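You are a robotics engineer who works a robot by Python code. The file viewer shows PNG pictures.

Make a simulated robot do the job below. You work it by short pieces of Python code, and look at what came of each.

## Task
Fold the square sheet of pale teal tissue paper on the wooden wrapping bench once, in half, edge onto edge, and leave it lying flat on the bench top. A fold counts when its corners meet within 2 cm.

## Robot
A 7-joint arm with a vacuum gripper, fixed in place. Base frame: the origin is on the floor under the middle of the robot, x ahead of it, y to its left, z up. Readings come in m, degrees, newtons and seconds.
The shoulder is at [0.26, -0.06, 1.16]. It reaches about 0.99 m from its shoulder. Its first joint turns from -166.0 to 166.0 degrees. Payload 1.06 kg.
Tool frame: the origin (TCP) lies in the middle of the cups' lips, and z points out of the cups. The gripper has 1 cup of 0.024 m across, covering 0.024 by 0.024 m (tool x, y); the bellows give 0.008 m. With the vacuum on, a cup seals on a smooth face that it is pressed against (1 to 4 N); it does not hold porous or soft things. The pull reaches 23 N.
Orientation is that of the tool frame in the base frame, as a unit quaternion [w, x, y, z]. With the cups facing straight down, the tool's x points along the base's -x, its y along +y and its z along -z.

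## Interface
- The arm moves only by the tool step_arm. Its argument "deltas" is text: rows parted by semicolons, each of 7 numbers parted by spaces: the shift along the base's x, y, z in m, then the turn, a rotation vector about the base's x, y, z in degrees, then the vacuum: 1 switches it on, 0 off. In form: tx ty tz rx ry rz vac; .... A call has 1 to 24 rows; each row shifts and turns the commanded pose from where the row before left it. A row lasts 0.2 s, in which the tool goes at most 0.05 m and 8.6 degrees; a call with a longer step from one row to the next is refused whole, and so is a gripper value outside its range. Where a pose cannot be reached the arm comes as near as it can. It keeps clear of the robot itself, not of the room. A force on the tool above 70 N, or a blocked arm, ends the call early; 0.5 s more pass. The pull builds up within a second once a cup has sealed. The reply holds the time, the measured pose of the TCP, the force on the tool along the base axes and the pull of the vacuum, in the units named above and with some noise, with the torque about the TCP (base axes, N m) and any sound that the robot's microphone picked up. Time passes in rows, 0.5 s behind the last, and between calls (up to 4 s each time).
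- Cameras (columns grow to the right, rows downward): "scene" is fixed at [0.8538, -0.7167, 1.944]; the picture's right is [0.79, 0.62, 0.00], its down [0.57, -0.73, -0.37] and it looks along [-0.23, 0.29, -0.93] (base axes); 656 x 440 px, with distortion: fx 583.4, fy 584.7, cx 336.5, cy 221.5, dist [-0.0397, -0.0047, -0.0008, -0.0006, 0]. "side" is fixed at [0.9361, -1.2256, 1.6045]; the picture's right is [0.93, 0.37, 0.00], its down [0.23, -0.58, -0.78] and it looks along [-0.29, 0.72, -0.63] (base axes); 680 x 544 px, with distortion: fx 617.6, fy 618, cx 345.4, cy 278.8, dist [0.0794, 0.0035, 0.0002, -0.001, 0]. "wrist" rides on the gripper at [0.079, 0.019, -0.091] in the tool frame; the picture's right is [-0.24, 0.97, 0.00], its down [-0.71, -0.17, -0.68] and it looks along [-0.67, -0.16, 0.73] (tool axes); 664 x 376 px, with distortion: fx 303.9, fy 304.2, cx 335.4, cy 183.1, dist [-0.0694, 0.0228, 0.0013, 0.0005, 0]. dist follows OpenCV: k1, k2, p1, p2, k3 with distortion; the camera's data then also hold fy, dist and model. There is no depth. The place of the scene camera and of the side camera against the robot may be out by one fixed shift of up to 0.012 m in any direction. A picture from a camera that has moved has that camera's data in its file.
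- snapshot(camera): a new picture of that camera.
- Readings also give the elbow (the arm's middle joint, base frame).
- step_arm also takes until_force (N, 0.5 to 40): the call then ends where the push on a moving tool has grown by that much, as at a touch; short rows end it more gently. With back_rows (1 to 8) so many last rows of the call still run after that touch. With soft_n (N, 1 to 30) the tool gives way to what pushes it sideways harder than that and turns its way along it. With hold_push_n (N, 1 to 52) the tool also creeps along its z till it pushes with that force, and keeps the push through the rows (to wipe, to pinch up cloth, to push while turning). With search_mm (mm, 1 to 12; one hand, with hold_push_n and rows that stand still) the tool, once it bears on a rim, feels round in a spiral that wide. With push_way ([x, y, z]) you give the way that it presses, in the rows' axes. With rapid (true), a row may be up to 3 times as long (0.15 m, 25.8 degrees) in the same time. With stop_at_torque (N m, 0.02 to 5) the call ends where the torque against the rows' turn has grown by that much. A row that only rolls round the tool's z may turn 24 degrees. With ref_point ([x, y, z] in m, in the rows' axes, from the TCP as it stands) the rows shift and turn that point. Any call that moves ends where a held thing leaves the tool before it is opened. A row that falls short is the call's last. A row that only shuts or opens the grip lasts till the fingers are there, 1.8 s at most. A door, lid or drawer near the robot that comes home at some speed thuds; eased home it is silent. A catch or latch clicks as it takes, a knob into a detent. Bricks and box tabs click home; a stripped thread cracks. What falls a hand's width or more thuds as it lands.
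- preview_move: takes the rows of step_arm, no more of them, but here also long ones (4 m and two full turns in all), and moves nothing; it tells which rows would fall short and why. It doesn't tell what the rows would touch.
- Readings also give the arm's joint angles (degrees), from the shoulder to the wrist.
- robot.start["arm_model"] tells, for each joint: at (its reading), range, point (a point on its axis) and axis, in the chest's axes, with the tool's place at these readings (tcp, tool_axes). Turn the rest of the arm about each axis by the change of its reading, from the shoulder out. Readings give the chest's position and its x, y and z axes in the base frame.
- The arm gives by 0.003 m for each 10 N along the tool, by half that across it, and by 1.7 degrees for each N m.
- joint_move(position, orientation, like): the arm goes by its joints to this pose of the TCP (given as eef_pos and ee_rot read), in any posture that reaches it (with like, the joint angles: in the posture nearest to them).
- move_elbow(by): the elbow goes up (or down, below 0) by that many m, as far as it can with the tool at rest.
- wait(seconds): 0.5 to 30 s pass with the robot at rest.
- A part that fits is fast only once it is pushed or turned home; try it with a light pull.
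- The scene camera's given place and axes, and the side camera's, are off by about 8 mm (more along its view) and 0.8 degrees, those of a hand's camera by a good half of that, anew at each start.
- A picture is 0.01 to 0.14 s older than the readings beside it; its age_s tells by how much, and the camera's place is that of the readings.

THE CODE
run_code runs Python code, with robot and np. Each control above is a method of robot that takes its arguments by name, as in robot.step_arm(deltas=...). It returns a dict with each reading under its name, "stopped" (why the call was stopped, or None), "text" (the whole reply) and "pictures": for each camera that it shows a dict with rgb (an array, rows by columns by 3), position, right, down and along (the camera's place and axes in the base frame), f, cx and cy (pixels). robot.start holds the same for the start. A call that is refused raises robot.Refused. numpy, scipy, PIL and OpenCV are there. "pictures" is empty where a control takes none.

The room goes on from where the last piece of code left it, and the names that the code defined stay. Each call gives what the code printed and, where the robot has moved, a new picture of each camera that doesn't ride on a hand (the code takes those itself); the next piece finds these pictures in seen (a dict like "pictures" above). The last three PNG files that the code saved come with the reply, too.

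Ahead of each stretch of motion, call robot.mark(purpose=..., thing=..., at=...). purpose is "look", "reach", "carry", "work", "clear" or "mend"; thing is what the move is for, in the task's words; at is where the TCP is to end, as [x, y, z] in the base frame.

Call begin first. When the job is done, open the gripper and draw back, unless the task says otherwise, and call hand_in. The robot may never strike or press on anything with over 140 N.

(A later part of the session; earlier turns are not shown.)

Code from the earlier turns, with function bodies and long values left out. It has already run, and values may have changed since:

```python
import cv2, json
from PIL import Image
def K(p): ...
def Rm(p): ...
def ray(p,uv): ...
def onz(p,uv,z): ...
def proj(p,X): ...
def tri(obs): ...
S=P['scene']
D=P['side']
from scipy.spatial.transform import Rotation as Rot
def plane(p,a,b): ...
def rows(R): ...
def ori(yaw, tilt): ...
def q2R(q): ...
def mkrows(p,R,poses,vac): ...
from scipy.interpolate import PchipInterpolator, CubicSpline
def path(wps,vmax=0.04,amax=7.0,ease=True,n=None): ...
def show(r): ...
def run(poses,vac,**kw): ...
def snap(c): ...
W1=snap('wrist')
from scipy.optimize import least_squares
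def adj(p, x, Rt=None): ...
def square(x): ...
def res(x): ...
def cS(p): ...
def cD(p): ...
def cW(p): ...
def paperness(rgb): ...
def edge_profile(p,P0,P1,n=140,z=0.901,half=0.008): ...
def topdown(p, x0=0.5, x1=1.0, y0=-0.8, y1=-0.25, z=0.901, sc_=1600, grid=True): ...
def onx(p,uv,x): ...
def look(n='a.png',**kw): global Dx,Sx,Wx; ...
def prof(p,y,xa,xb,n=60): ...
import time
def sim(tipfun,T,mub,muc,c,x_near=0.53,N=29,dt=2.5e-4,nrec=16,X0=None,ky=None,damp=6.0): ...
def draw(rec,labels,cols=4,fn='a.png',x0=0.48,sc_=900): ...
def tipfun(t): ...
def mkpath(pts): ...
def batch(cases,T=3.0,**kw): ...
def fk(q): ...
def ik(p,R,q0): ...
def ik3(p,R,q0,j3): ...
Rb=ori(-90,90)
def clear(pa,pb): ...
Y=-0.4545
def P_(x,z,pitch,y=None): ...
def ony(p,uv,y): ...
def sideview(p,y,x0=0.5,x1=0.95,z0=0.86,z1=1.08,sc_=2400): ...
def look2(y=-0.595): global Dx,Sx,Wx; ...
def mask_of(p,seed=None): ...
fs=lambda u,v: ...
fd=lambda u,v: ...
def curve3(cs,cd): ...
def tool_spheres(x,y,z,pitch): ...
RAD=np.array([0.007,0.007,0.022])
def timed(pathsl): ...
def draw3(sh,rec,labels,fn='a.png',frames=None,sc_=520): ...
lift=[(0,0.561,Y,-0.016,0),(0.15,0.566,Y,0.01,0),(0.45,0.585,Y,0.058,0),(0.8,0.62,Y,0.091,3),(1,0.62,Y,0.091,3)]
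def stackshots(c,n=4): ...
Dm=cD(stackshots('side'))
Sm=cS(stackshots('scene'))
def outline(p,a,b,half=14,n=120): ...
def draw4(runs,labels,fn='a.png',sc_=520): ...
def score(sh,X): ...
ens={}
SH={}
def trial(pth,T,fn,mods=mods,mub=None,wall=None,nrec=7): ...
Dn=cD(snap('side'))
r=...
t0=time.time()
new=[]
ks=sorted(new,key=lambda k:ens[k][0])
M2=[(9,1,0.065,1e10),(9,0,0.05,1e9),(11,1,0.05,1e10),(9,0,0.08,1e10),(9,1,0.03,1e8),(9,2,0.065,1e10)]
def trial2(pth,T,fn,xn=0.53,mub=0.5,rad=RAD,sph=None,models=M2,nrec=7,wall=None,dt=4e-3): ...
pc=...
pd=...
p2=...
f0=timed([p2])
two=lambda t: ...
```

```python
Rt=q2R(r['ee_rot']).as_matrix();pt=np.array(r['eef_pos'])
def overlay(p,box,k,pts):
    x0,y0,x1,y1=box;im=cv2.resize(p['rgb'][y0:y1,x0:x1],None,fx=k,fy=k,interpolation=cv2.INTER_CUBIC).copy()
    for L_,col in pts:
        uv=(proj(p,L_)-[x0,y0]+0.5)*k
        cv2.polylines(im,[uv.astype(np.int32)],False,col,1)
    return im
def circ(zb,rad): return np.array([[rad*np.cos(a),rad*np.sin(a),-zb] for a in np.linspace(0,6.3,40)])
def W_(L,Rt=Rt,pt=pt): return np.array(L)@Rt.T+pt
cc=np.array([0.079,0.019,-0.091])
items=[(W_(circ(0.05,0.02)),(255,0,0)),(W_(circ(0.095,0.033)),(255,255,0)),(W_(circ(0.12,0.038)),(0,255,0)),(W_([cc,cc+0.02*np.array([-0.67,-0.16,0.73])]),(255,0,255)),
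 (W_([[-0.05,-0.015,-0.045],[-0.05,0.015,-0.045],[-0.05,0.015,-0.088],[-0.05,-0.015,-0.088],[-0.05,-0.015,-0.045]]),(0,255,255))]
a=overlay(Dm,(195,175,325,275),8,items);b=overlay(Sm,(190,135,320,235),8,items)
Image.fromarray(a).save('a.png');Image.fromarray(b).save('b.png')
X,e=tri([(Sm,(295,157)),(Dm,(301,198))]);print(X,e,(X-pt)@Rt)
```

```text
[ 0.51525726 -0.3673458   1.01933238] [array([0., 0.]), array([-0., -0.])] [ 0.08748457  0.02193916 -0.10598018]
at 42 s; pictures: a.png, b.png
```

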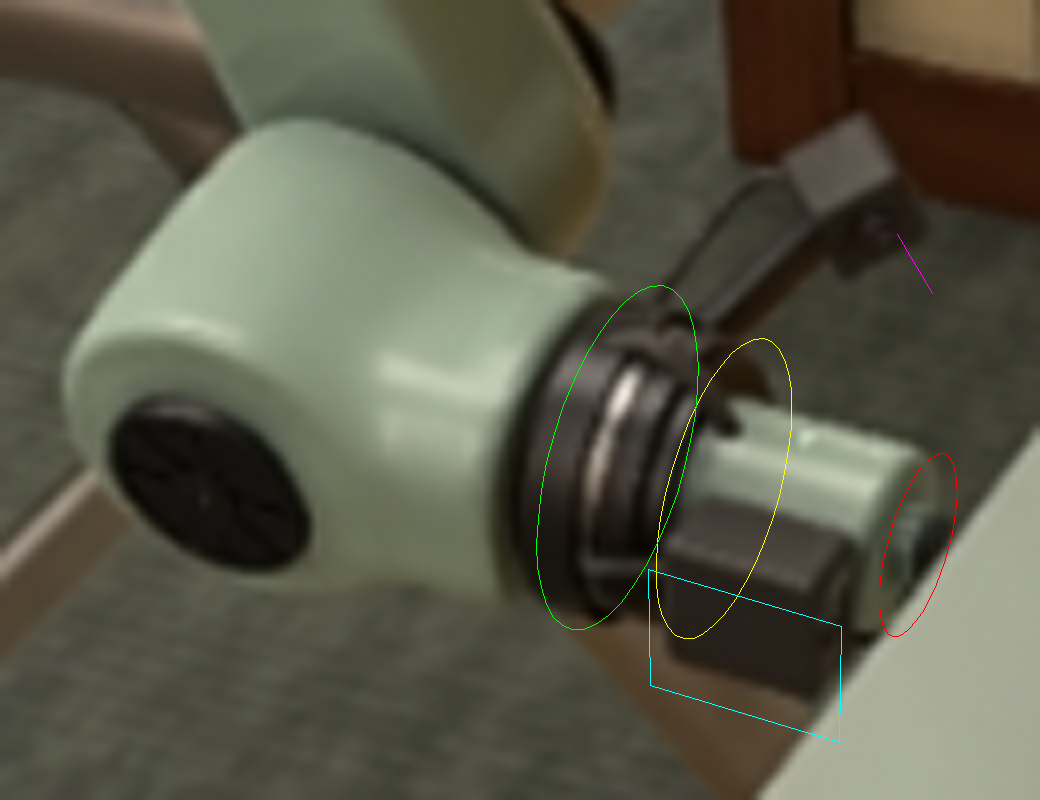

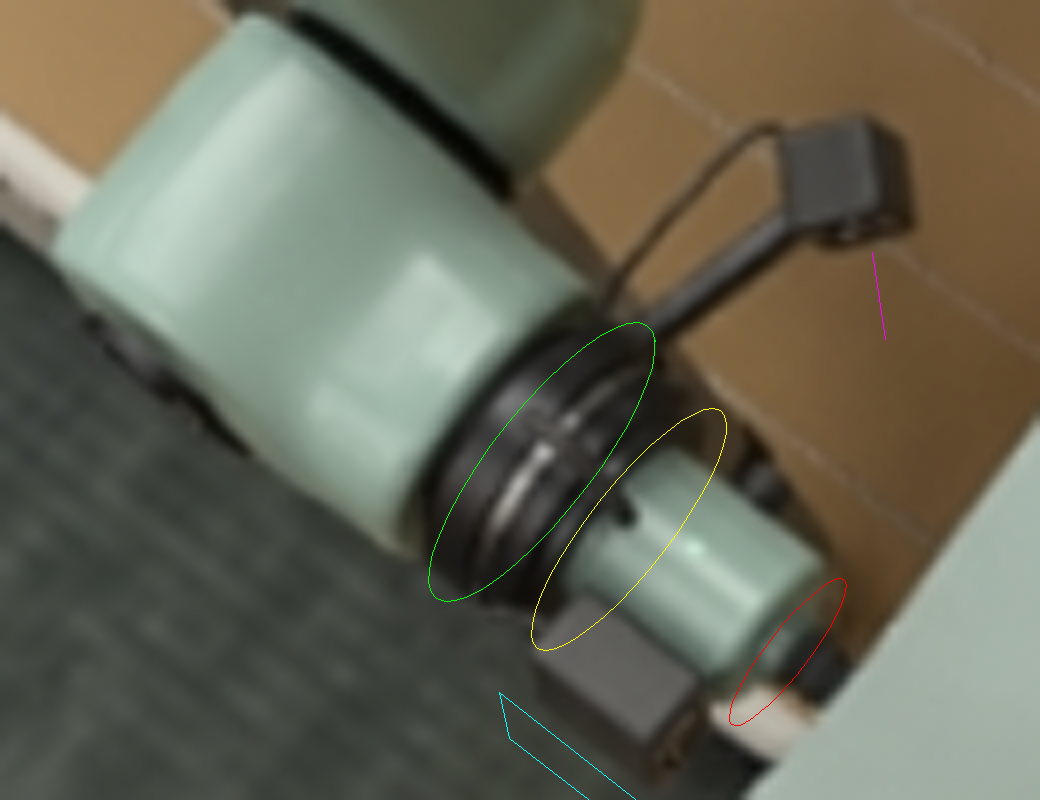

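```python
robot.mark(purpose='mend',thing='tissue paper, laid back down with a deeper overhang',at=[0.52,Y,0.85])
r=run(path([P_(0.60,0.062,0),P_(0.565,0.04,0),P_(0.528,0.02,0)],vmax=0.013),0)
look2()
Image.fromarray(np.hstack([topdown(Sx,x0=0.45,x1=0.9,y0=-0.7,y1=-0.2),topdown(Dx,x0=0.45,x1=0.9,y0=-0.7,y1=-0.2)])).save('b.png')
```

```text
time: 44.5 | eef_pos: [0.5288, -0.4537, 0.9203] | ee_rot: [0.499, 0.501, 0.501, 0.499] | contact_force: [0.6, -0.1, 0.0] | torque: [-0.03, -0.01, -0.01] | pull: 0.0 | joint angles: [90.9, 65.2, 12.5, 130.6, -82.6, -80.0, 73.7] | elbow: [0.2612, -0.452, 1.3026] | joints allow a turn about the tool's z of: [100.0, -250.0] | chest position: [0.2613, -0.0016, 1.16] | chest axes: [[1.0, 0.0, -0.0008], [0.0, 1.0, 0.0013], [0.0008, -0.0013, 1.0]]
at 45 s; pictures: scene, side, a.png, c.png, b.png
```

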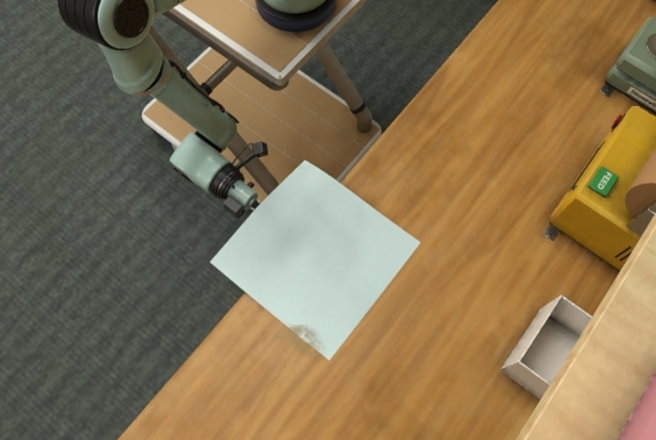

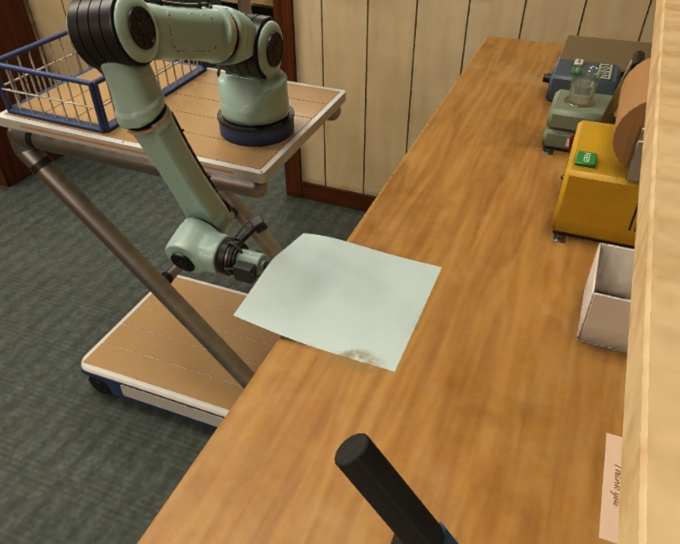

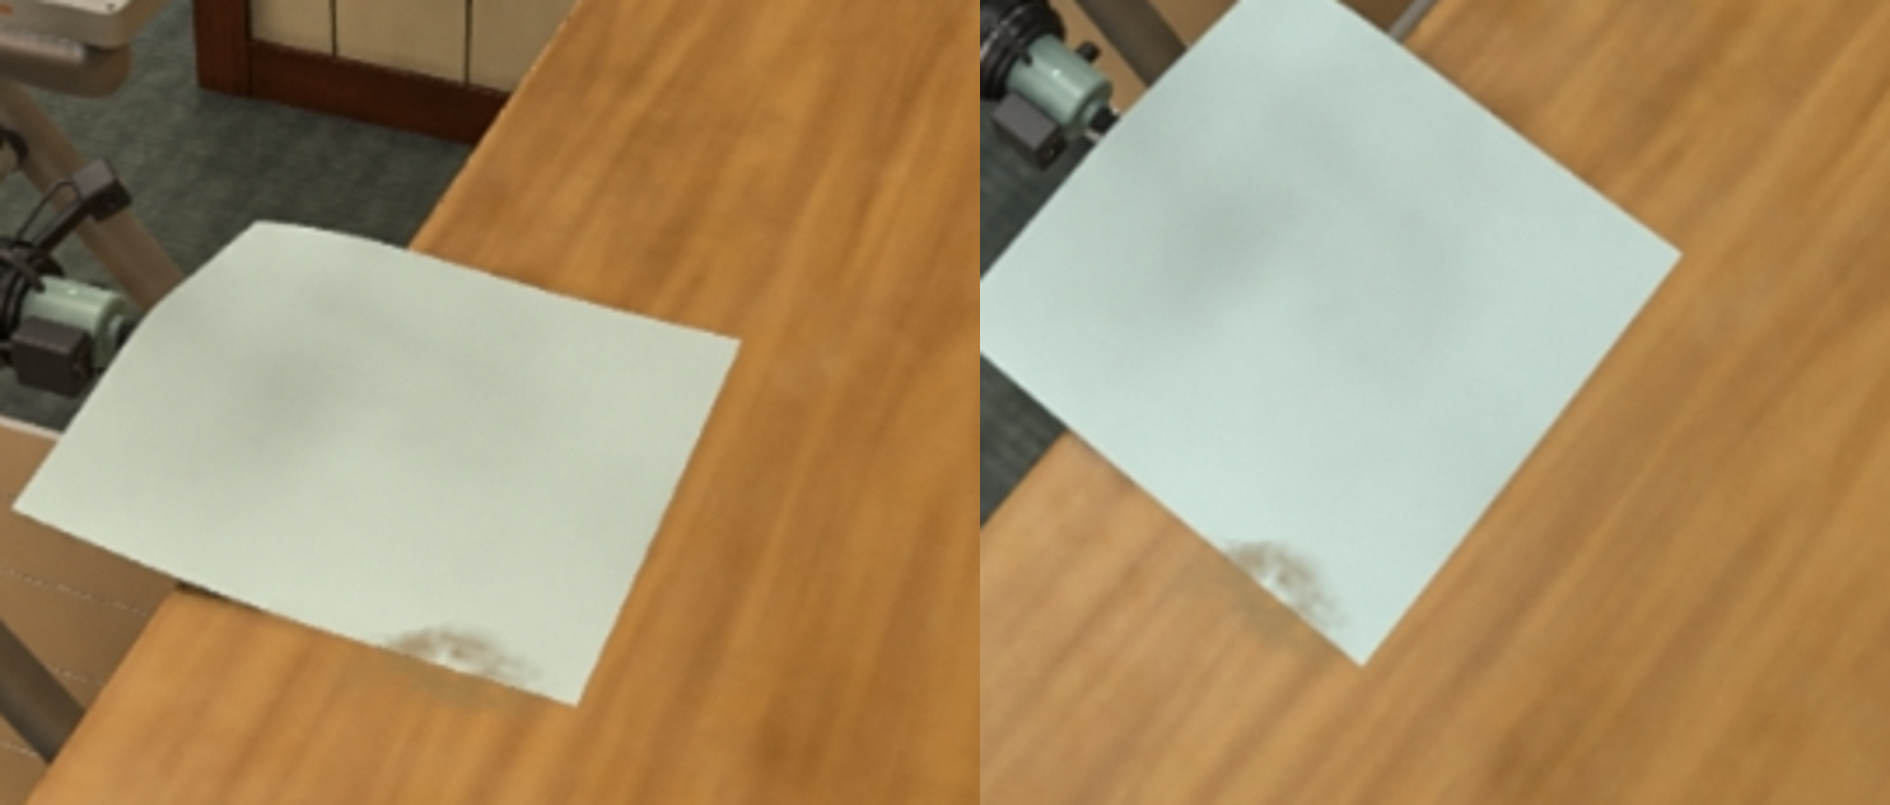

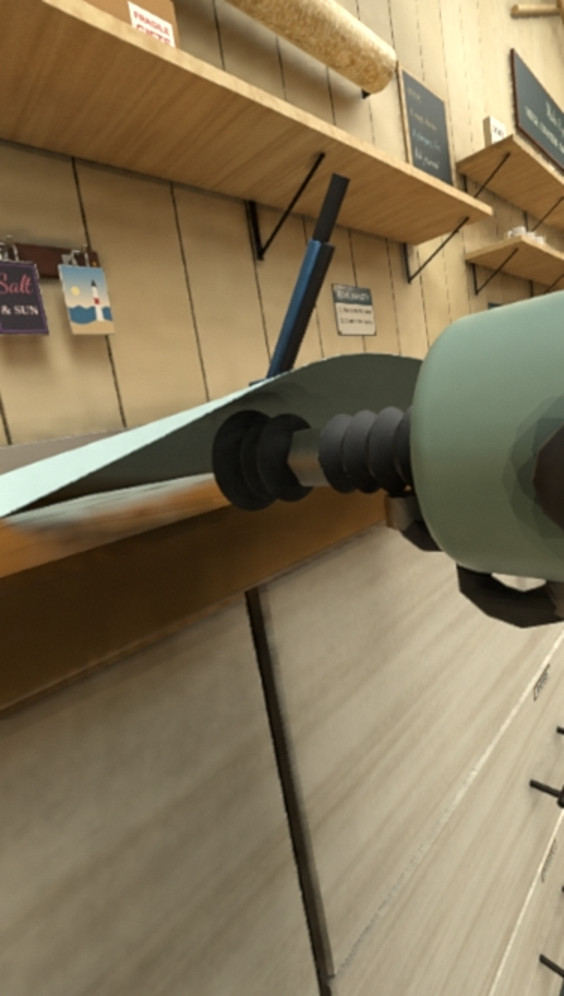

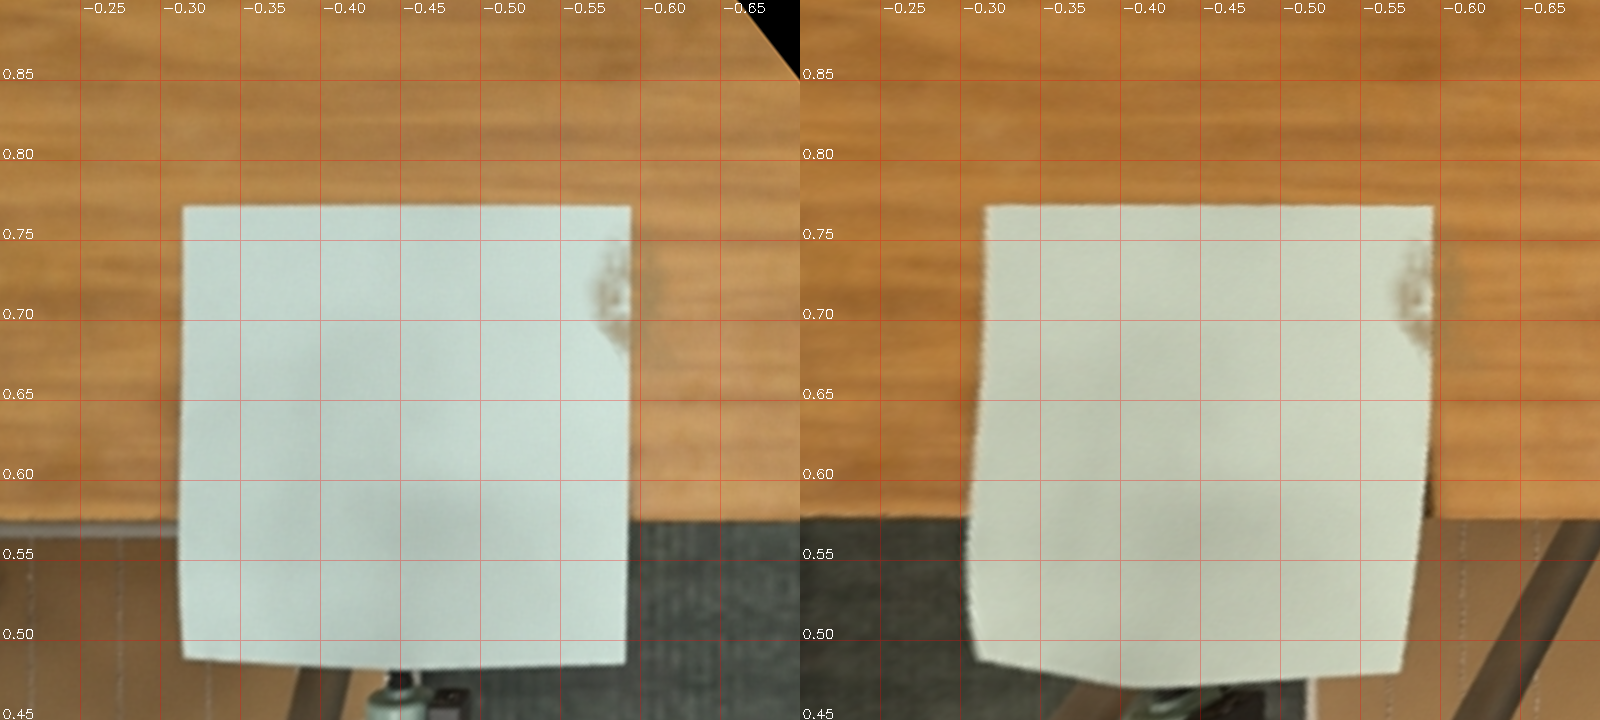

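```python
BETA=11.6
def rod(alpha,beta=BETA,roll=None):
    # tool along -y, leaning by beta into the flap; alpha: flap angle; camera on the side of the free edge
    base=Rot.from_matrix(np.array([[-1,0,0],[0,0,-1],[0,-1,0.]]).T)
    R=Rot.from_euler('y',alpha,degrees=True)*Rot.from_euler('x',-beta,degrees=True)*base
    return R if roll is None else R*Rot.from_euler('z',alpha-roll,degrees=True)
print(rod(0).as_matrix().T.round(2),rod(90).as_matrix().T.round(2))
qn=np.array(r['joint angles'])
for j3 in (-20,0,20):
    q=np.array([50,70,j3,125,-135,100,85.]);print('j3',j3)
    for p_,al in (([0.47,-0.513,0.83],-15),([0.52,-0.513,0.84],-15),([0.53,-0.513,0.92],15),([0.58,-0.513,0.99],60),([0.66,-0.513,1.01],95),([0.73,-0.513,0.98],135),([0.76,-0.513,0.93],170)):
        q=ik3(np.array(p_),rod(al),q,j3);a,b,pts,axs=fk(q)
        print(q.round(0),'err',np.linalg.norm(a-p_).round(4),'elbow',pts[3].round(2),'wrist',pts[5].round(3),'fore end',(pts[5]+0.068*axs[5]).round(3),axs[5].round(2))
```

```text
[[-1.    0.   -0.  ]
 [ 0.   -0.2  -0.98]
 [ 0.   -0.98  0.2 ]] [[-0.    0.    1.  ]
 [-0.98 -0.2  -0.  ]
 [ 0.2  -0.98  0.  ]]
j3 -20
[  32.   86.  -20.  123. -119.   98.  140.] err 0.0 elbow [ 0.61 -0.29  1.15] wrist [ 0.48  -0.319  0.792] fore end [ 0.425 -0.309  0.83 ] [-0.81  0.15  0.56]
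[  27.   84.  -20.  120. -116.   94.  135.] err 0.0 elbow [ 0.63 -0.26  1.17] wrist [ 0.53  -0.319  0.802] fore end [ 0.472 -0.309  0.835] [-0.86  0.14  0.49]
[  31.   72.  -20.  129. -128.   99.  103.] err 0.0 elbow [ 0.6  -0.28  1.25] wrist [ 0.52  -0.319  0.882] fore end [ 0.46  -0.316  0.913] [-0.89  0.04  0.46]
[  31.   59.  -20.  133. -142.   93.   49.] err 0.0 elbow [ 0.57 -0.26  1.34] wrist [ 0.546 -0.319  0.97 ] fore end [ 0.482 -0.328  0.993] [-0.93 -0.13  0.33]
[  25.   53.  -20.  127. -140.   77.    6.] err 0.0 elbow [ 0.58 -0.22  1.38] wrist [ 0.62  -0.319  1.013] fore end [ 0.555 -0.333  1.026] [-0.96 -0.2   0.19]
[  19.   57.  -20.  116. -128.   63.  -41.] err 0.0 elbow [ 0.6  -0.19  1.35] wrist [ 0.702 -0.319  1.008] fore end [ 0.635 -0.329  1.012] [-0.99 -0.15  0.06]
[  16.   65.  -20.  106. -114.   58.  -82.] err 0.0 elbow [ 0.63 -0.18  1.3 ] wrist [ 0.753 -0.319  0.969] fore end [ 0.685 -0.321  0.967] [-1.   -0.03 -0.04]
j3 0
[  59.   85.   -0.  120. -140.  121.  122.] err 0.0 elbow [ 0.48 -0.41  1.16] wrist [ 0.48  -0.319  0.792] fore end [ 0.415 -0.312  0.81 ] [-0.96  0.11  0.27]
[  51.   82.    0.  118. -133.  116.  120.] err 0.0 elbow [ 0.52 -0.38  1.18] wrist [ 0.53  -0.319  0.802] fore end [ 0.465 -0.312  0.819] [-0.96  0.1   0.25]
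[  54.   71.    0.  127. -143.  117.   86.] err 0.0 elbow [ 0.5  -0.39  1.25] wrist [ 0.52  -0.319  0.882] fore end [ 0.453 -0.32   0.895] [-0.98 -0.01  0.19]
[  51.   58.    0.  132. -150.  105.   34.] err 0.0 elbow [ 0.49 -0.35  1.34] wrist [ 0.546 -0.319  0.97 ] fore end [ 0.479 -0.33   0.976] [-0.98 -0.17  0.09]
[  43.   53.   -0.  126. -145.   88.   -6.] err 0.0 elbow [ 0.52 -0.3   1.38] wrist [ 0.62  -0.319  1.013] fore end [ 0.554 -0.333  1.013] [-0.98 -0.2  -0.01]
[  36.   56.   -0.  115. -133.   76.  -51.] err 0.0 elbow [ 0.56 -0.27  1.36] wrist [ 0.702 -0.319  1.008] fore end [ 0.635 -0.328  1.001] [-0.99 -0.13 -0.11]
[  31.   64.   -0.  105. -121.   73.  -90.] err 0.0 elbow [ 0.59 -0.26  1.31] wrist [ 0.753 -0.319  0.969] fore end [ 0.686 -0.319  0.958] [-0.99 -0.   -0.17]
j3 20
[  86.   95.   20.  114. -178.  131.   86.] err 0.0 elbow [ 0.31 -0.47  1.09] wrist [ 0.48  -0.319  0.792] fore end [ 0.416 -0.32   0.77 ] [-0.95 -0.01 -0.32]
[  76.   91.   20.  113. -165.  130.   92.] err 0.0 elbow [ 0.37 -0.46  1.12] wrist [ 0.53  -0.319  0.802] fore end [ 0.464 -0.319  0.786] [-0.97  0.01 -0.23]
[  77.   80.   20.  123. -168.  127.   59.] err 0.0 elbow [ 0.37 -0.46  1.2 ] wrist [ 0.52  -0.319  0.882] fore end [ 0.454 -0.326  0.864] [-0.96 -0.1  -0.26]
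[  71.   65.   20.  130. -164.  113.   16.] err 0.0 elbow [ 0.4  -0.42  1.3 ] wrist [ 0.546 -0.319  0.97 ] fore end [ 0.481 -0.332  0.954] [-0.95 -0.19 -0.24]
[  61.   58.   20.  125. -152.   98.  -19.] err 0.0 elbow [ 0.45 -0.38  1.35] wrist [ 0.62  -0.319  1.013] fore end [ 0.556 -0.332  0.997] [-0.95 -0.19 -0.25]
[  52.   61.   20.  114. -140.   88.  -62.] err 0.0 elbow [ 0.5  -0.35  1.33] wrist [ 0.702 -0.319  1.008] fore end [ 0.637 -0.325  0.988] [-0.95 -0.09 -0.3 ]
[  47.   68.   20.  104. -130.   86.  -99.] err 0.0 elbow [ 0.54 -0.34  1.28] wrist [ 0.753 -0.319  0.969] fore end [ 0.689 -0.317  0.947] [-0.95  0.03 -0.32]
at 45 s; pictures: none, as the robot has not moved
```

```python
def rod(alpha,gamma=8,beta=BETA):
    base=Rot.from_matrix(np.array([[-1,0,0],[0,0,-1],[0,-1,0.]]).T)
    return Rot.from_euler('y',alpha,degrees=True)*Rot.from_euler('z',gamma,degrees=True)*Rot.from_euler('x',-beta,degrees=True)*base
YT=-0.513
def rod_spheres(pth,yt=YT):
    p=np.array(pth,float);A=PchipInterpolator(p[:,0],p[:,1:])(np.linspace(0,1,401));o=[]
    for x,z,al,ga in A:
        a=rod(al,ga).as_matrix()[:,2];tip=np.array([x,yt,z]);o.append([tip-0.005*a,tip-0.125*a,tip-0.198*a])
    o=np.array(o)
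    def f(t):
        i=min(int(t*400),399);a=t*400-i;return (o[i]*(1-a)+o[i+1]*a)[None]
    return f
RR=np.array([0.012,0.036,0.043])
sw=[(0,0.535,-0.06,0,8),(0.1,0.535,-0.06,0,8),(0.2,0.533,-0.012,5,8),(0.35,0.537,0.04,35,8),(0.5,0.565,0.085,70,6),(0.65,0.62,0.108,100,3),(0.8,0.68,0.095,135,0),(1,0.735,0.04,170,0)]
M3=[(9,1,0.065,1e10),(9,0,0.05,1e9),(11,1,0.065,1e10),(9,0,0.08,1e10),(11,0,0.075,1e8),(9,2,0.065,1e10)]
def trial3(pth,T,fn,xn=0.492,mub=0.35,muc=0.8,models=M3,nrec=7,dt=4e-3):
    runs=[];sph=rod_spheres(pth)
    for k in models:
        sh=SH[k[:2]];rec,X,V=sh.go(sh.flat(xn,-0.5945,1)[:,0],sph,T,k[2],mub,muc,k[3],RR,dt=dt,nrec=nrec);runs.append((sh,rec))
    draw4(runs,[str(k)+str(mub) for k in models],fn=fn);return runs
_=trial3(sw,4.2,'a.png',mub=0.3);_=trial3(sw,4.2,'b.png',mub=0.5)
```

```text
at 45 s; pictures: a.png, b.png
```

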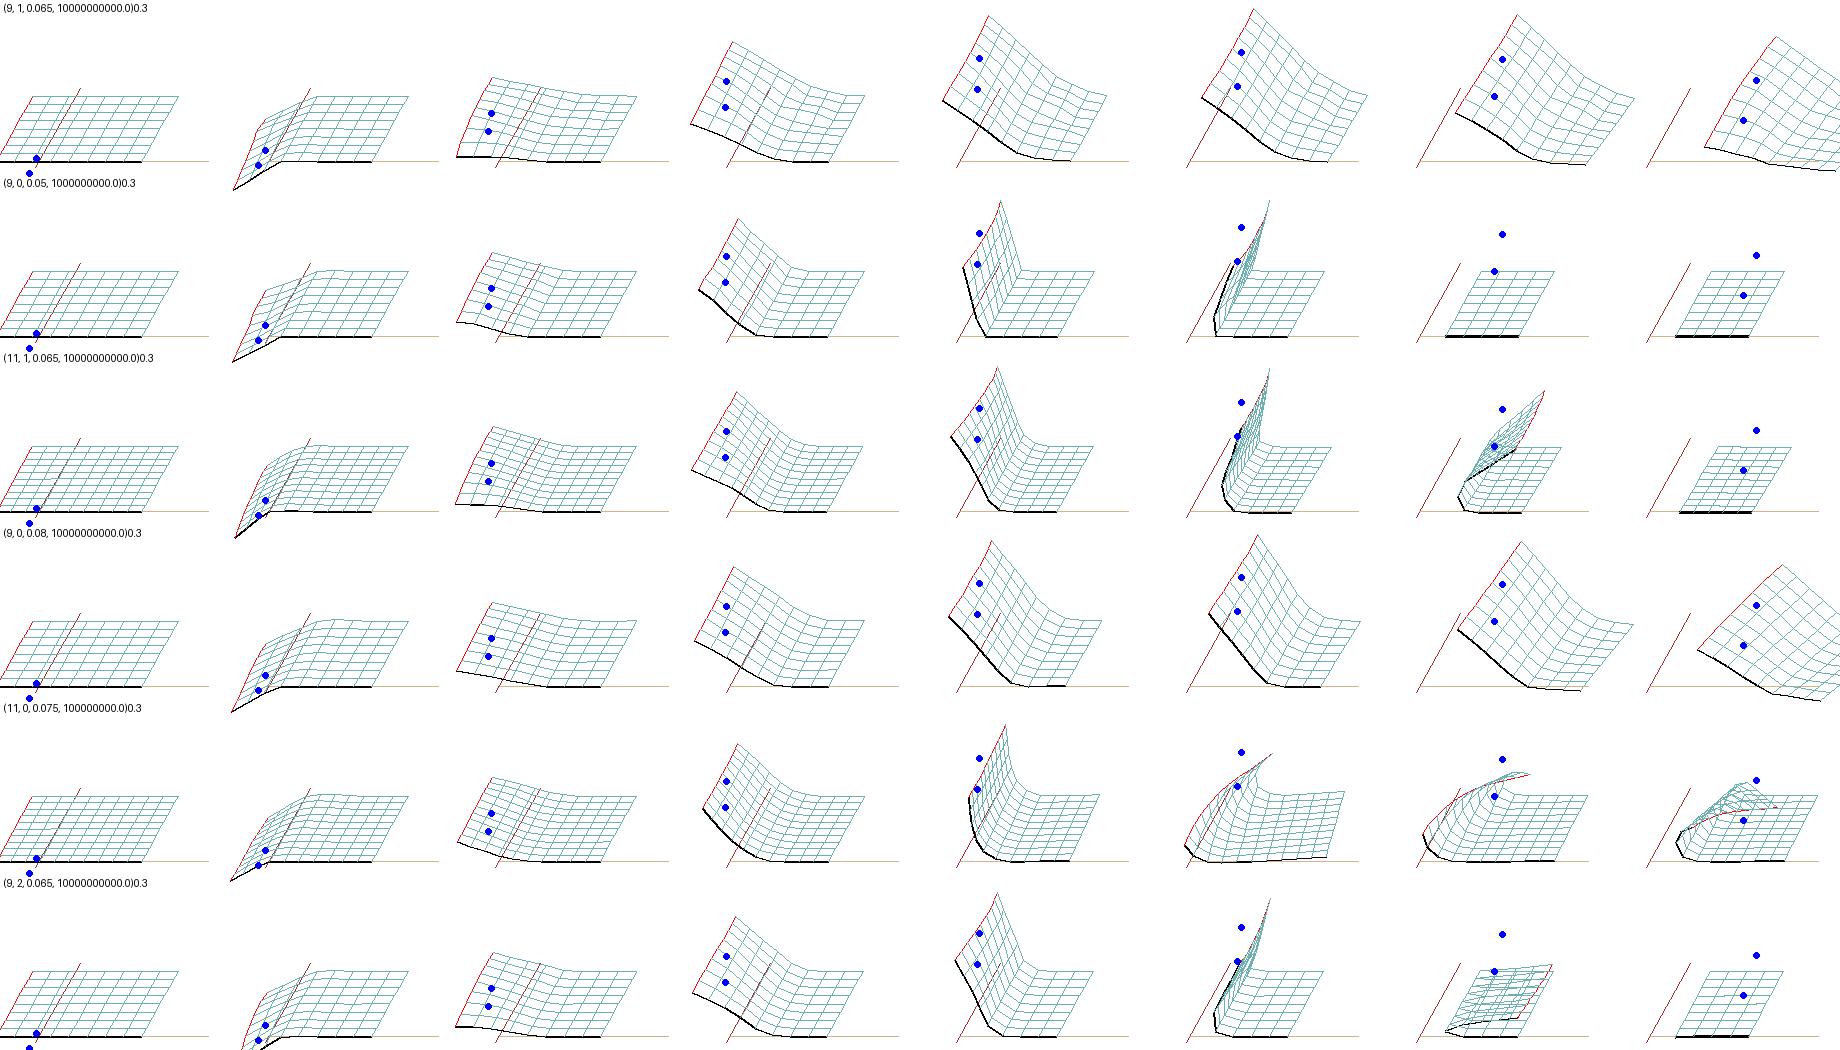

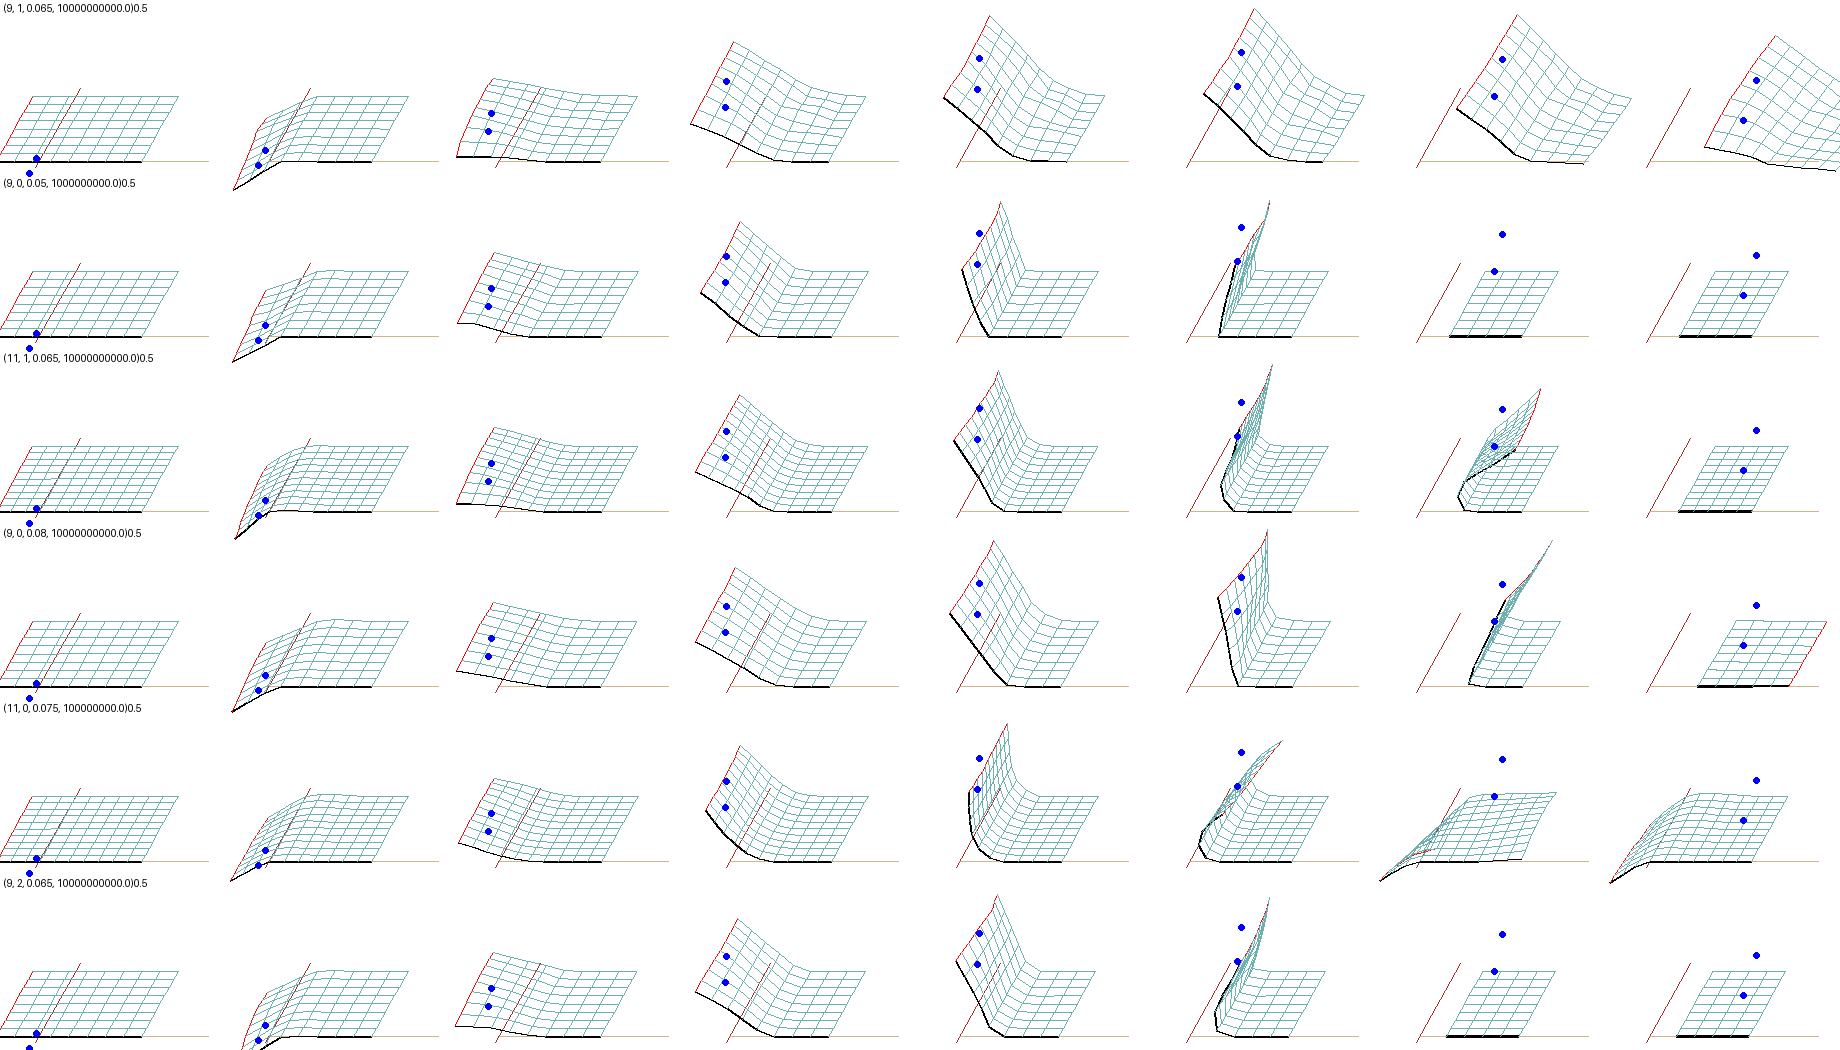

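```python
tp=np.vstack([circ(0,0.012)[::5],circ(0.125,0.037)[::5],[[-0.043,s*0.014,z] for s in (-1,1) for z in (-0.055,-0.09)],[[0.105,0.04,-0.11],[0.105,0.005,-0.11],[0.08,0.022,-0.09]]])
def dist_box(X,lo,hi): return np.linalg.norm(np.maximum(np.maximum(np.array(lo)-X,X-np.array(hi)),0),axis=1)
def clearances(q):
    a,b,pts,axs=fk(q);T_=a+tp@b.T
    wr=np.array([pts[5]+s*axs[5] for s in (-0.01,0.03,0.06)]);fe=pts[5]+0.068*axs[5];fa=np.array([fe+(pts[4]-fe)*s for s in np.linspace(0.3,1,6)])
    o=[]
    for lo,hi in (([0.49,-0.595,0.845],[0.58,-0.315,0.9]),([0.575,-2,0],[2,2,0.9]),([-0.4,-0.27,0],[0.365,0.3,0.97])):
        o.append(min(dist_box(T_,lo,hi).min(),dist_box(wr,lo,hi).min()-0.043,dist_box(fa,lo,hi).min()-0.038))
    return a,np.array(o)
def jpath(qs,n=8):
    for qa_,qb_ in zip(qs[:-1],qs[1:]):
        for t in np.linspace(0,1,n+1):
            a,o=clearances(qa_+(qb_-qa_)*t);print(round(t,2),a.round(3),o.round(3))
q1=ik3(np.array([0.46,Y,0.84]),Rb,qn,8)
pr=np.array([0.47,YT,0.83]);q2=ik3(pr,rod(0),np.array([40,80,-15,125,-125,100,120.]),-14)
print(q1.round(0),q2.round(0));jpath([q1,q2],10)
```

```text
[ 99.  77.   8. 123. -94. -80.  72.] [  47.   85.  -14.  123. -140.  116.  119.]
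0.0 [ 0.46  -0.455  0.84 ] [0.03  0.115 0.079]
0.1 [ 0.468 -0.397  0.768] [0.068 0.102 0.053]
0.2 [ 0.443 -0.351  0.706] [0.111 0.123 0.031]
0.3 [ 0.397 -0.328  0.659] [0.11  0.163 0.015]
0.4 [ 0.344 -0.335  0.632] [0.09  0.17  0.008]
0.5 [ 0.3   -0.369  0.628] [0.072 0.15  0.013]
0.6 [ 0.281 -0.42   0.644] [0.057 0.132 0.031]
0.7 [ 0.292 -0.474  0.678] [0.046 0.116 0.031]
0.8 [ 0.334 -0.516  0.725] [0.037 0.102 0.024]
0.9 [ 0.398 -0.531  0.777] [0.031 0.09  0.018]
1.0 [ 0.47  -0.513  0.83 ] [0.012 0.07  0.015]
at 45 s; pictures: none, as the robot has not moved
```

```python
r=run(path([P_(0.528,-0.01,0),P_(0.524,-0.045,0),P_(0.50,-0.063,0),P_(0.465,-0.06,0)],vmax=0.018),0)
look2()
Image.fromarray(sideview(Dx,-0.5945,x0=0.45,x1=0.85,z0=0.8,z1=0.98)).save('b.png')
Image.fromarray(np.hstack([topdown(Sx,x0=0.45,x1=0.9,y0=-0.7,y1=-0.2),topdown(Dx,x0=0.45,x1=0.9,y0=-0.7,y1=-0.2)])).save('a.png')
```

```text
time: 47.1 | eef_pos: [0.4644, -0.454, 0.8405] | ee_rot: [0.497, 0.503, 0.501, 0.498] | contact_force: [1.0, 0.2, -0.3] | torque: [-0.05, 0.01, -0.02] | pull: 0.1 | joint angles: [94.8, 76.0, 5.3, 123.2, -91.6, -83.7, 71.2] | elbow: [0.2275, -0.4699, 1.2214] | joints allow a turn about the tool's z of: [100.0, -240.0] | chest position: [0.2613, -0.0016, 1.16] | chest axes: [[1.0, 0.0, -0.0007], [0.0, 1.0, 0.0013], [0.0007, -0.0013, 1.0]]
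at 47 s; pictures: scene, side, c.png, b.png, a.png
```

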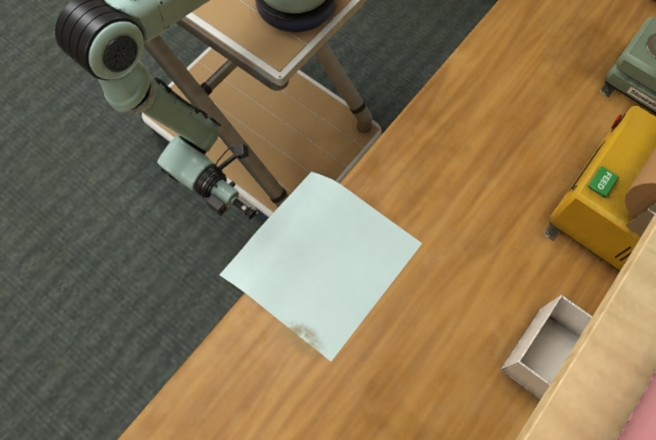

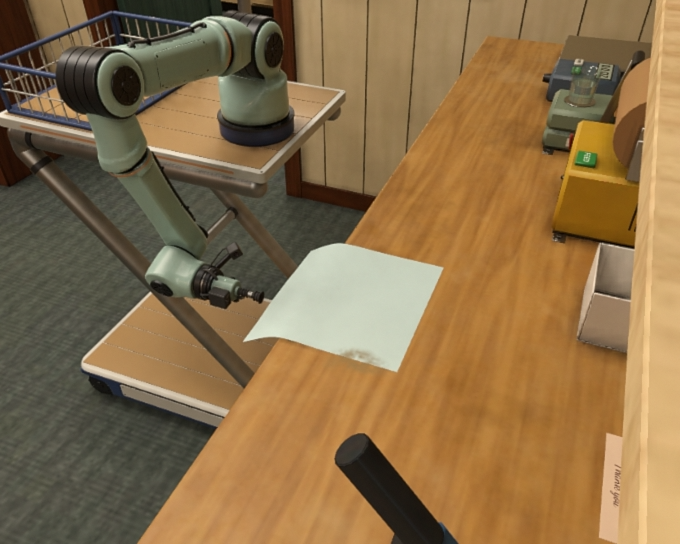

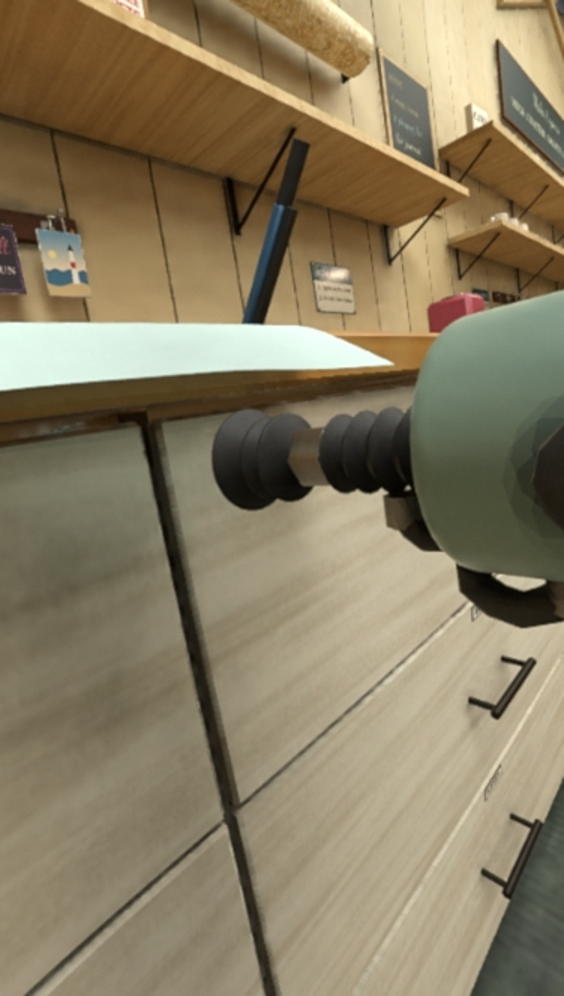

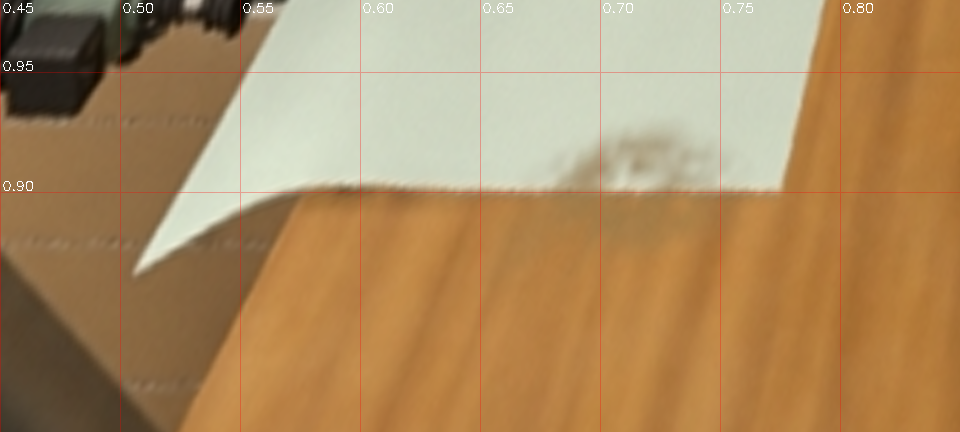

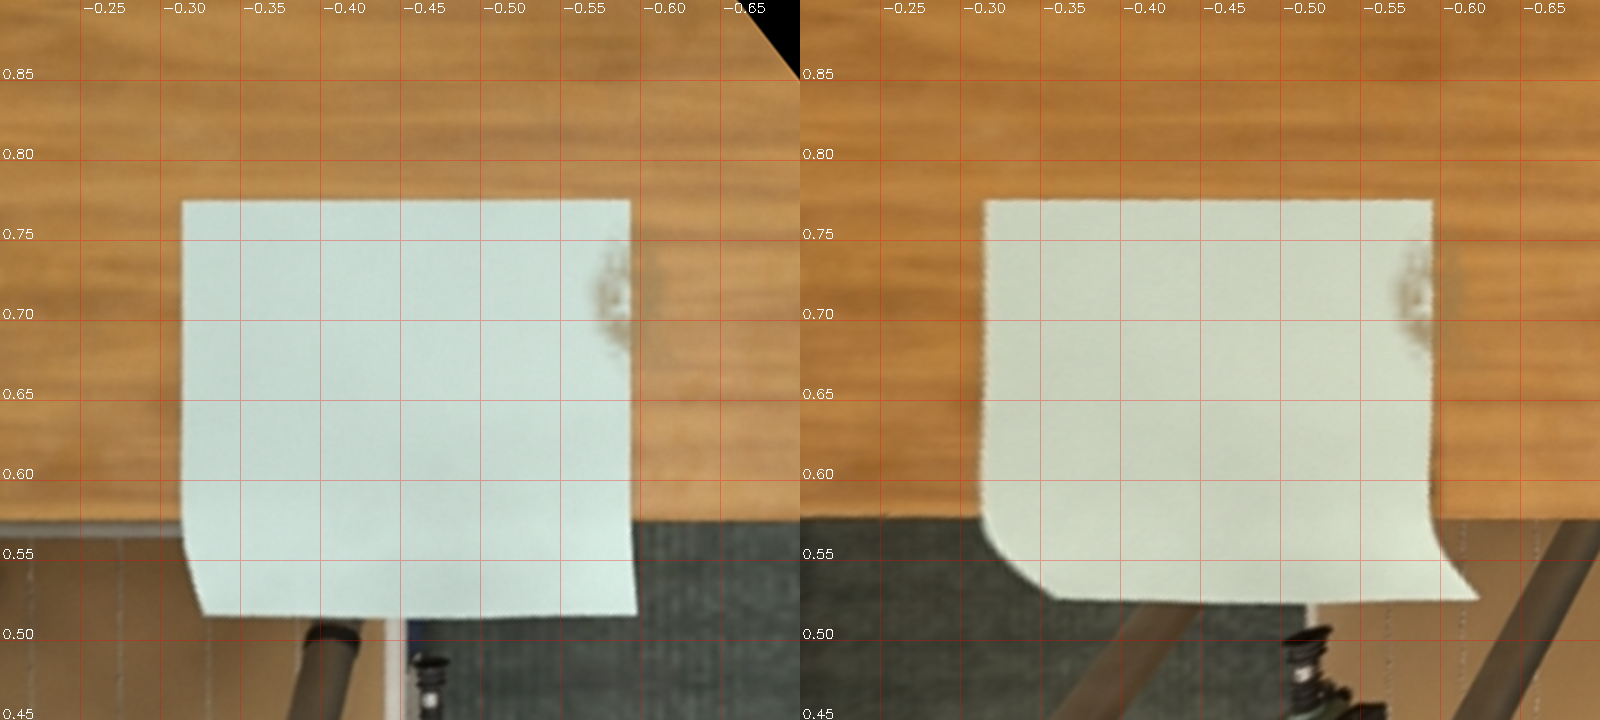

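```python
YT=-0.522
qn=np.array(r['joint angles'])
pr=np.array([0.505,YT,0.825]);Rr=rod(0,4);q2=ik3(pr,Rr,q2,-16);print(q2.round(0))
def via(p,j3,j5,j6,j7):
    f=lambda x:(fk([x[0],x[1],j3,x[2],j5,j6,j7])[0]-p)*100
    x=least_squares(f,[60,60,125.]).x;return np.array([x[0],x[1],j3,x[2],j5,j6,j7])
def clearances(q):
    a,b,pts,axs=fk(q);T_=a+tp@b.T
    wr=np.array([pts[5]+s*axs[5] for s in (-0.01,0.03,0.06)]);fe=pts[5]+0.068*axs[5];fa=np.array([fe+(pts[4]-fe)*s for s in np.linspace(0.3,1,6)])
    o=[]
    for lo,hi in (([0.505,-0.595,0.865],[0.58,-0.315,0.9]),([0.575,-2,0],[2,2,0.9]),([-0.4,-0.27,0.88],[0.365,0.3,0.97])):
        o.append(min(dist_box(T_,lo,hi).min(),dist_box(wr,lo,hi).min()-0.043,dist_box(fa,lo,hi).min()-0.038))
    return a,np.array(o)
qv=via(np.array([0.42,-0.45,0.85]),-6,-112,12,95);print(qv.round(0))
jpath([qn,qv,q2],8)
```

```text
[  38.   86.  -16.  119. -130.  106.  119.]
[  59.   47.   -6.  136. -112.   12.   95.]
0.0 [ 0.466 -0.453  0.842] [0.041 0.109 0.078]
0.12 [ 0.482 -0.426  0.824] [0.036 0.09  0.071]
0.25 [ 0.485 -0.403  0.808] [0.048 0.084 0.065]
0.38 [ 0.478 -0.389  0.796] [0.048 0.088 0.061]
0.5 [ 0.465 -0.384  0.789] [0.046 0.1   0.058]
0.62 [ 0.449 -0.389  0.79 ] [0.044 0.106 0.058]
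0.75 [ 0.435 -0.404  0.8  ] [0.04  0.108 0.06 ]
0.88 [ 0.424 -0.425  0.82 ] [0.035 0.104 0.063]
1.0 [ 0.42 -0.45  0.85] [0.033 0.1   0.07 ]
0.0 [ 0.42 -0.45  0.85] [0.033 0.1   0.07 ]
0.12 [ 0.405 -0.473  0.833] [0.029 0.096 0.077]
0.25 [ 0.396 -0.497  0.824] [0.02  0.067 0.086]
0.38 [ 0.396 -0.518  0.819] [-0.001  0.041  0.084]
0.5 [ 0.404 -0.535  0.819] [-0.035  0.025  0.081]
0.62 [ 0.421 -0.546  0.821] [-0.043  0.022  0.076]
0.75 [ 0.445 -0.549  0.824] [-0.021  0.022  0.07 ]
0.88 [ 0.474 -0.541  0.825] [0.    0.025 0.068]
1.0 [ 0.505 -0.522  0.825] [-0.013  0.031  0.071]
at 47 s; pictures: none, as the robot has not moved
```

```python
pr=np.array([0.44,-0.535,0.825]);q2=ik3(pr,Rr,q2,-16);print(q2.round(0))
qv=via(np.array([0.385,-0.47,0.845]),-6,-115,20,95);print(qv.round(0))
jpath([qn,qv,q2],8)
q=q2.copy()
for p_ in ([0.49,-0.527,0.83],[0.53,YT,0.84],[0.53,YT,0.87],[0.532,YT,0.90]):
    q=ik3(np.array(p_),Rr,q,-14);a,b,pts,axs=fk(q);fe=pts[5]+0.068*axs[5];print(q.round(0),clearances(q)[1].round(3),pts[5].round(3),fe.round(3),pts[4].round(3))
```

```text
[  49.   86.  -16.  121. -139.  113.  121.]
[  62.   49.   -6.  135. -115.   20.   95.]
0.0 [ 0.466 -0.453  0.842] [0.041 0.109 0.078]
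0.12 [ 0.479 -0.424  0.82 ] [0.041 0.093 0.07 ]
0.25 [ 0.478 -0.401  0.8  ] [0.059 0.091 0.062]
0.38 [ 0.465 -0.387  0.784] [0.062 0.101 0.057]
0.5 [ 0.446 -0.384  0.775] [0.066 0.119 0.054]
0.62 [ 0.424 -0.393  0.776] [0.065 0.127 0.054]
0.75 [ 0.404 -0.413  0.787] [0.063 0.133 0.057]
0.88 [ 0.39 -0.44  0.81] [0.059 0.128 0.064]
1.0 [ 0.385 -0.47   0.845] [0.056 0.124 0.074]
0.0 [ 0.385 -0.47   0.845] [0.056 0.124 0.074]
0.12 [ 0.366 -0.493  0.833] [0.055 0.106 0.085]
0.25 [ 0.355 -0.515  0.827] [0.032 0.085 0.078]
0.38 [ 0.352 -0.535  0.824] [0.008 0.072 0.073]
0.5 [ 0.357 -0.551  0.825] [-0.001  0.069  0.067]
0.62 [ 0.371 -0.56   0.826] [0.002 0.072 0.059]
0.75 [ 0.391 -0.562  0.827] [0.015 0.078 0.05 ]
0.88 [ 0.415 -0.553  0.827] [0.039 0.086 0.048]
1.0 [ 0.44  -0.535  0.825] [0.042 0.096 0.052]
[  43.   85.  -14.  120. -134.  110.  118.] [0.006 0.046 0.062] [ 0.477 -0.333  0.79 ] [ 0.416 -0.331  0.821] [ 0.527 -0.364  1.042]
[  38.   83.  -14.  119. -130.  105.  116.] [-0.019  0.006  0.082] [ 0.517 -0.328  0.8  ] [ 0.455 -0.327  0.829] [ 0.56  -0.341  1.055]
[  38.   78.  -14.  122. -132.  106.  115.] [-0.016  0.006  0.072] [ 0.517 -0.328  0.83 ] [ 0.455 -0.327  0.858] [ 0.556 -0.343  1.085]
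[  39.   74.  -14.  126. -133.  106.  114.] [-0.034  0.004  0.071] [ 0.519 -0.328  0.86 ] [ 0.456 -0.327  0.887] [ 0.553 -0.342  1.116]
at 47 s; pictures: none, as the robot has not moved
```

```python
pr=np.array([0.44,-0.54,0.812]);Rp=rod(0,4,0);q2=ik3(pr,Rp,q2,-8);print(q2.round(0))
qv=via(np.array([0.385,-0.47,0.84]),0,-118,15,92);print(qv.round(0))
jpath([qn,qv,q2],8)
YT=-0.519
q=q2.copy()
for p_ in ([0.49,-0.527,0.83],[0.53,YT,0.84],[0.53,YT,0.87],[0.532,YT,0.90]):
    q=ik3(np.array(p_),Rr,q,-8);a,b,pts,axs=fk(q);fe=pts[5]+0.068*axs[5];print(q.round(0),pts[5].round(3),fe.round(3),pts[4].round(3))
```

```text
[  61.   82.   -8.  122. -155.  109.  107.]
[  71.   49.    0.  135. -118.   15.   92.]
0.0 [ 0.466 -0.453  0.842] [0.041 0.109 0.078]
0.12 [ 0.477 -0.428  0.825] [0.037 0.094 0.072]
0.25 [ 0.477 -0.408  0.81 ] [0.05  0.092 0.067]
0.38 [ 0.468 -0.396  0.797] [0.058 0.099 0.063]
0.5 [ 0.451 -0.393  0.788] [0.06  0.114 0.061]
0.62 [ 0.431 -0.4    0.787] [0.063 0.127 0.062]
0.75 [ 0.411 -0.417  0.795] [0.066 0.133 0.066]
0.88 [ 0.395 -0.441  0.812] [0.066 0.136 0.073]
1.0 [ 0.385 -0.47   0.84 ] [0.067 0.135 0.083]
0.0 [ 0.385 -0.47   0.84 ] [0.067 0.135 0.083]
0.12 [ 0.366 -0.491  0.824] [0.069 0.129 0.094]
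0.25 [ 0.355 -0.512  0.814] [0.054 0.109 0.087]
0.38 [ 0.353 -0.533  0.808] [0.031 0.093 0.081]
0.5 [ 0.359 -0.549  0.806] [0.016 0.085 0.075]
0.62 [ 0.373 -0.56   0.806] [0.014 0.084 0.067]
0.75 [ 0.392 -0.563  0.807] [0.016 0.086 0.057]
0.88 [ 0.416 -0.556  0.809] [0.027 0.09  0.05 ]
1.0 [ 0.44  -0.54   0.812] [0.046 0.096 0.049]
[  51.   84.   -8.  119. -141.  115.  111.] [ 0.477 -0.333  0.79 ] [ 0.413 -0.333  0.814] [ 0.497 -0.39   1.042]
[  45.   82.   -8.  118. -136.  112.  110.] [ 0.517 -0.325  0.8  ] [ 0.453 -0.325  0.823] [ 0.536 -0.365  1.055]
[  45.   78.   -8.  122. -137.  112.  110.] [ 0.517 -0.325  0.83 ] [ 0.452 -0.325  0.853] [ 0.534 -0.365  1.085]
[  45.   74.   -8.  125. -137.  111.  109.] [ 0.519 -0.325  0.86 ] [ 0.454 -0.326  0.882] [ 0.532 -0.364  1.116]
at 47 s; pictures: none, as the robot has not moved
```

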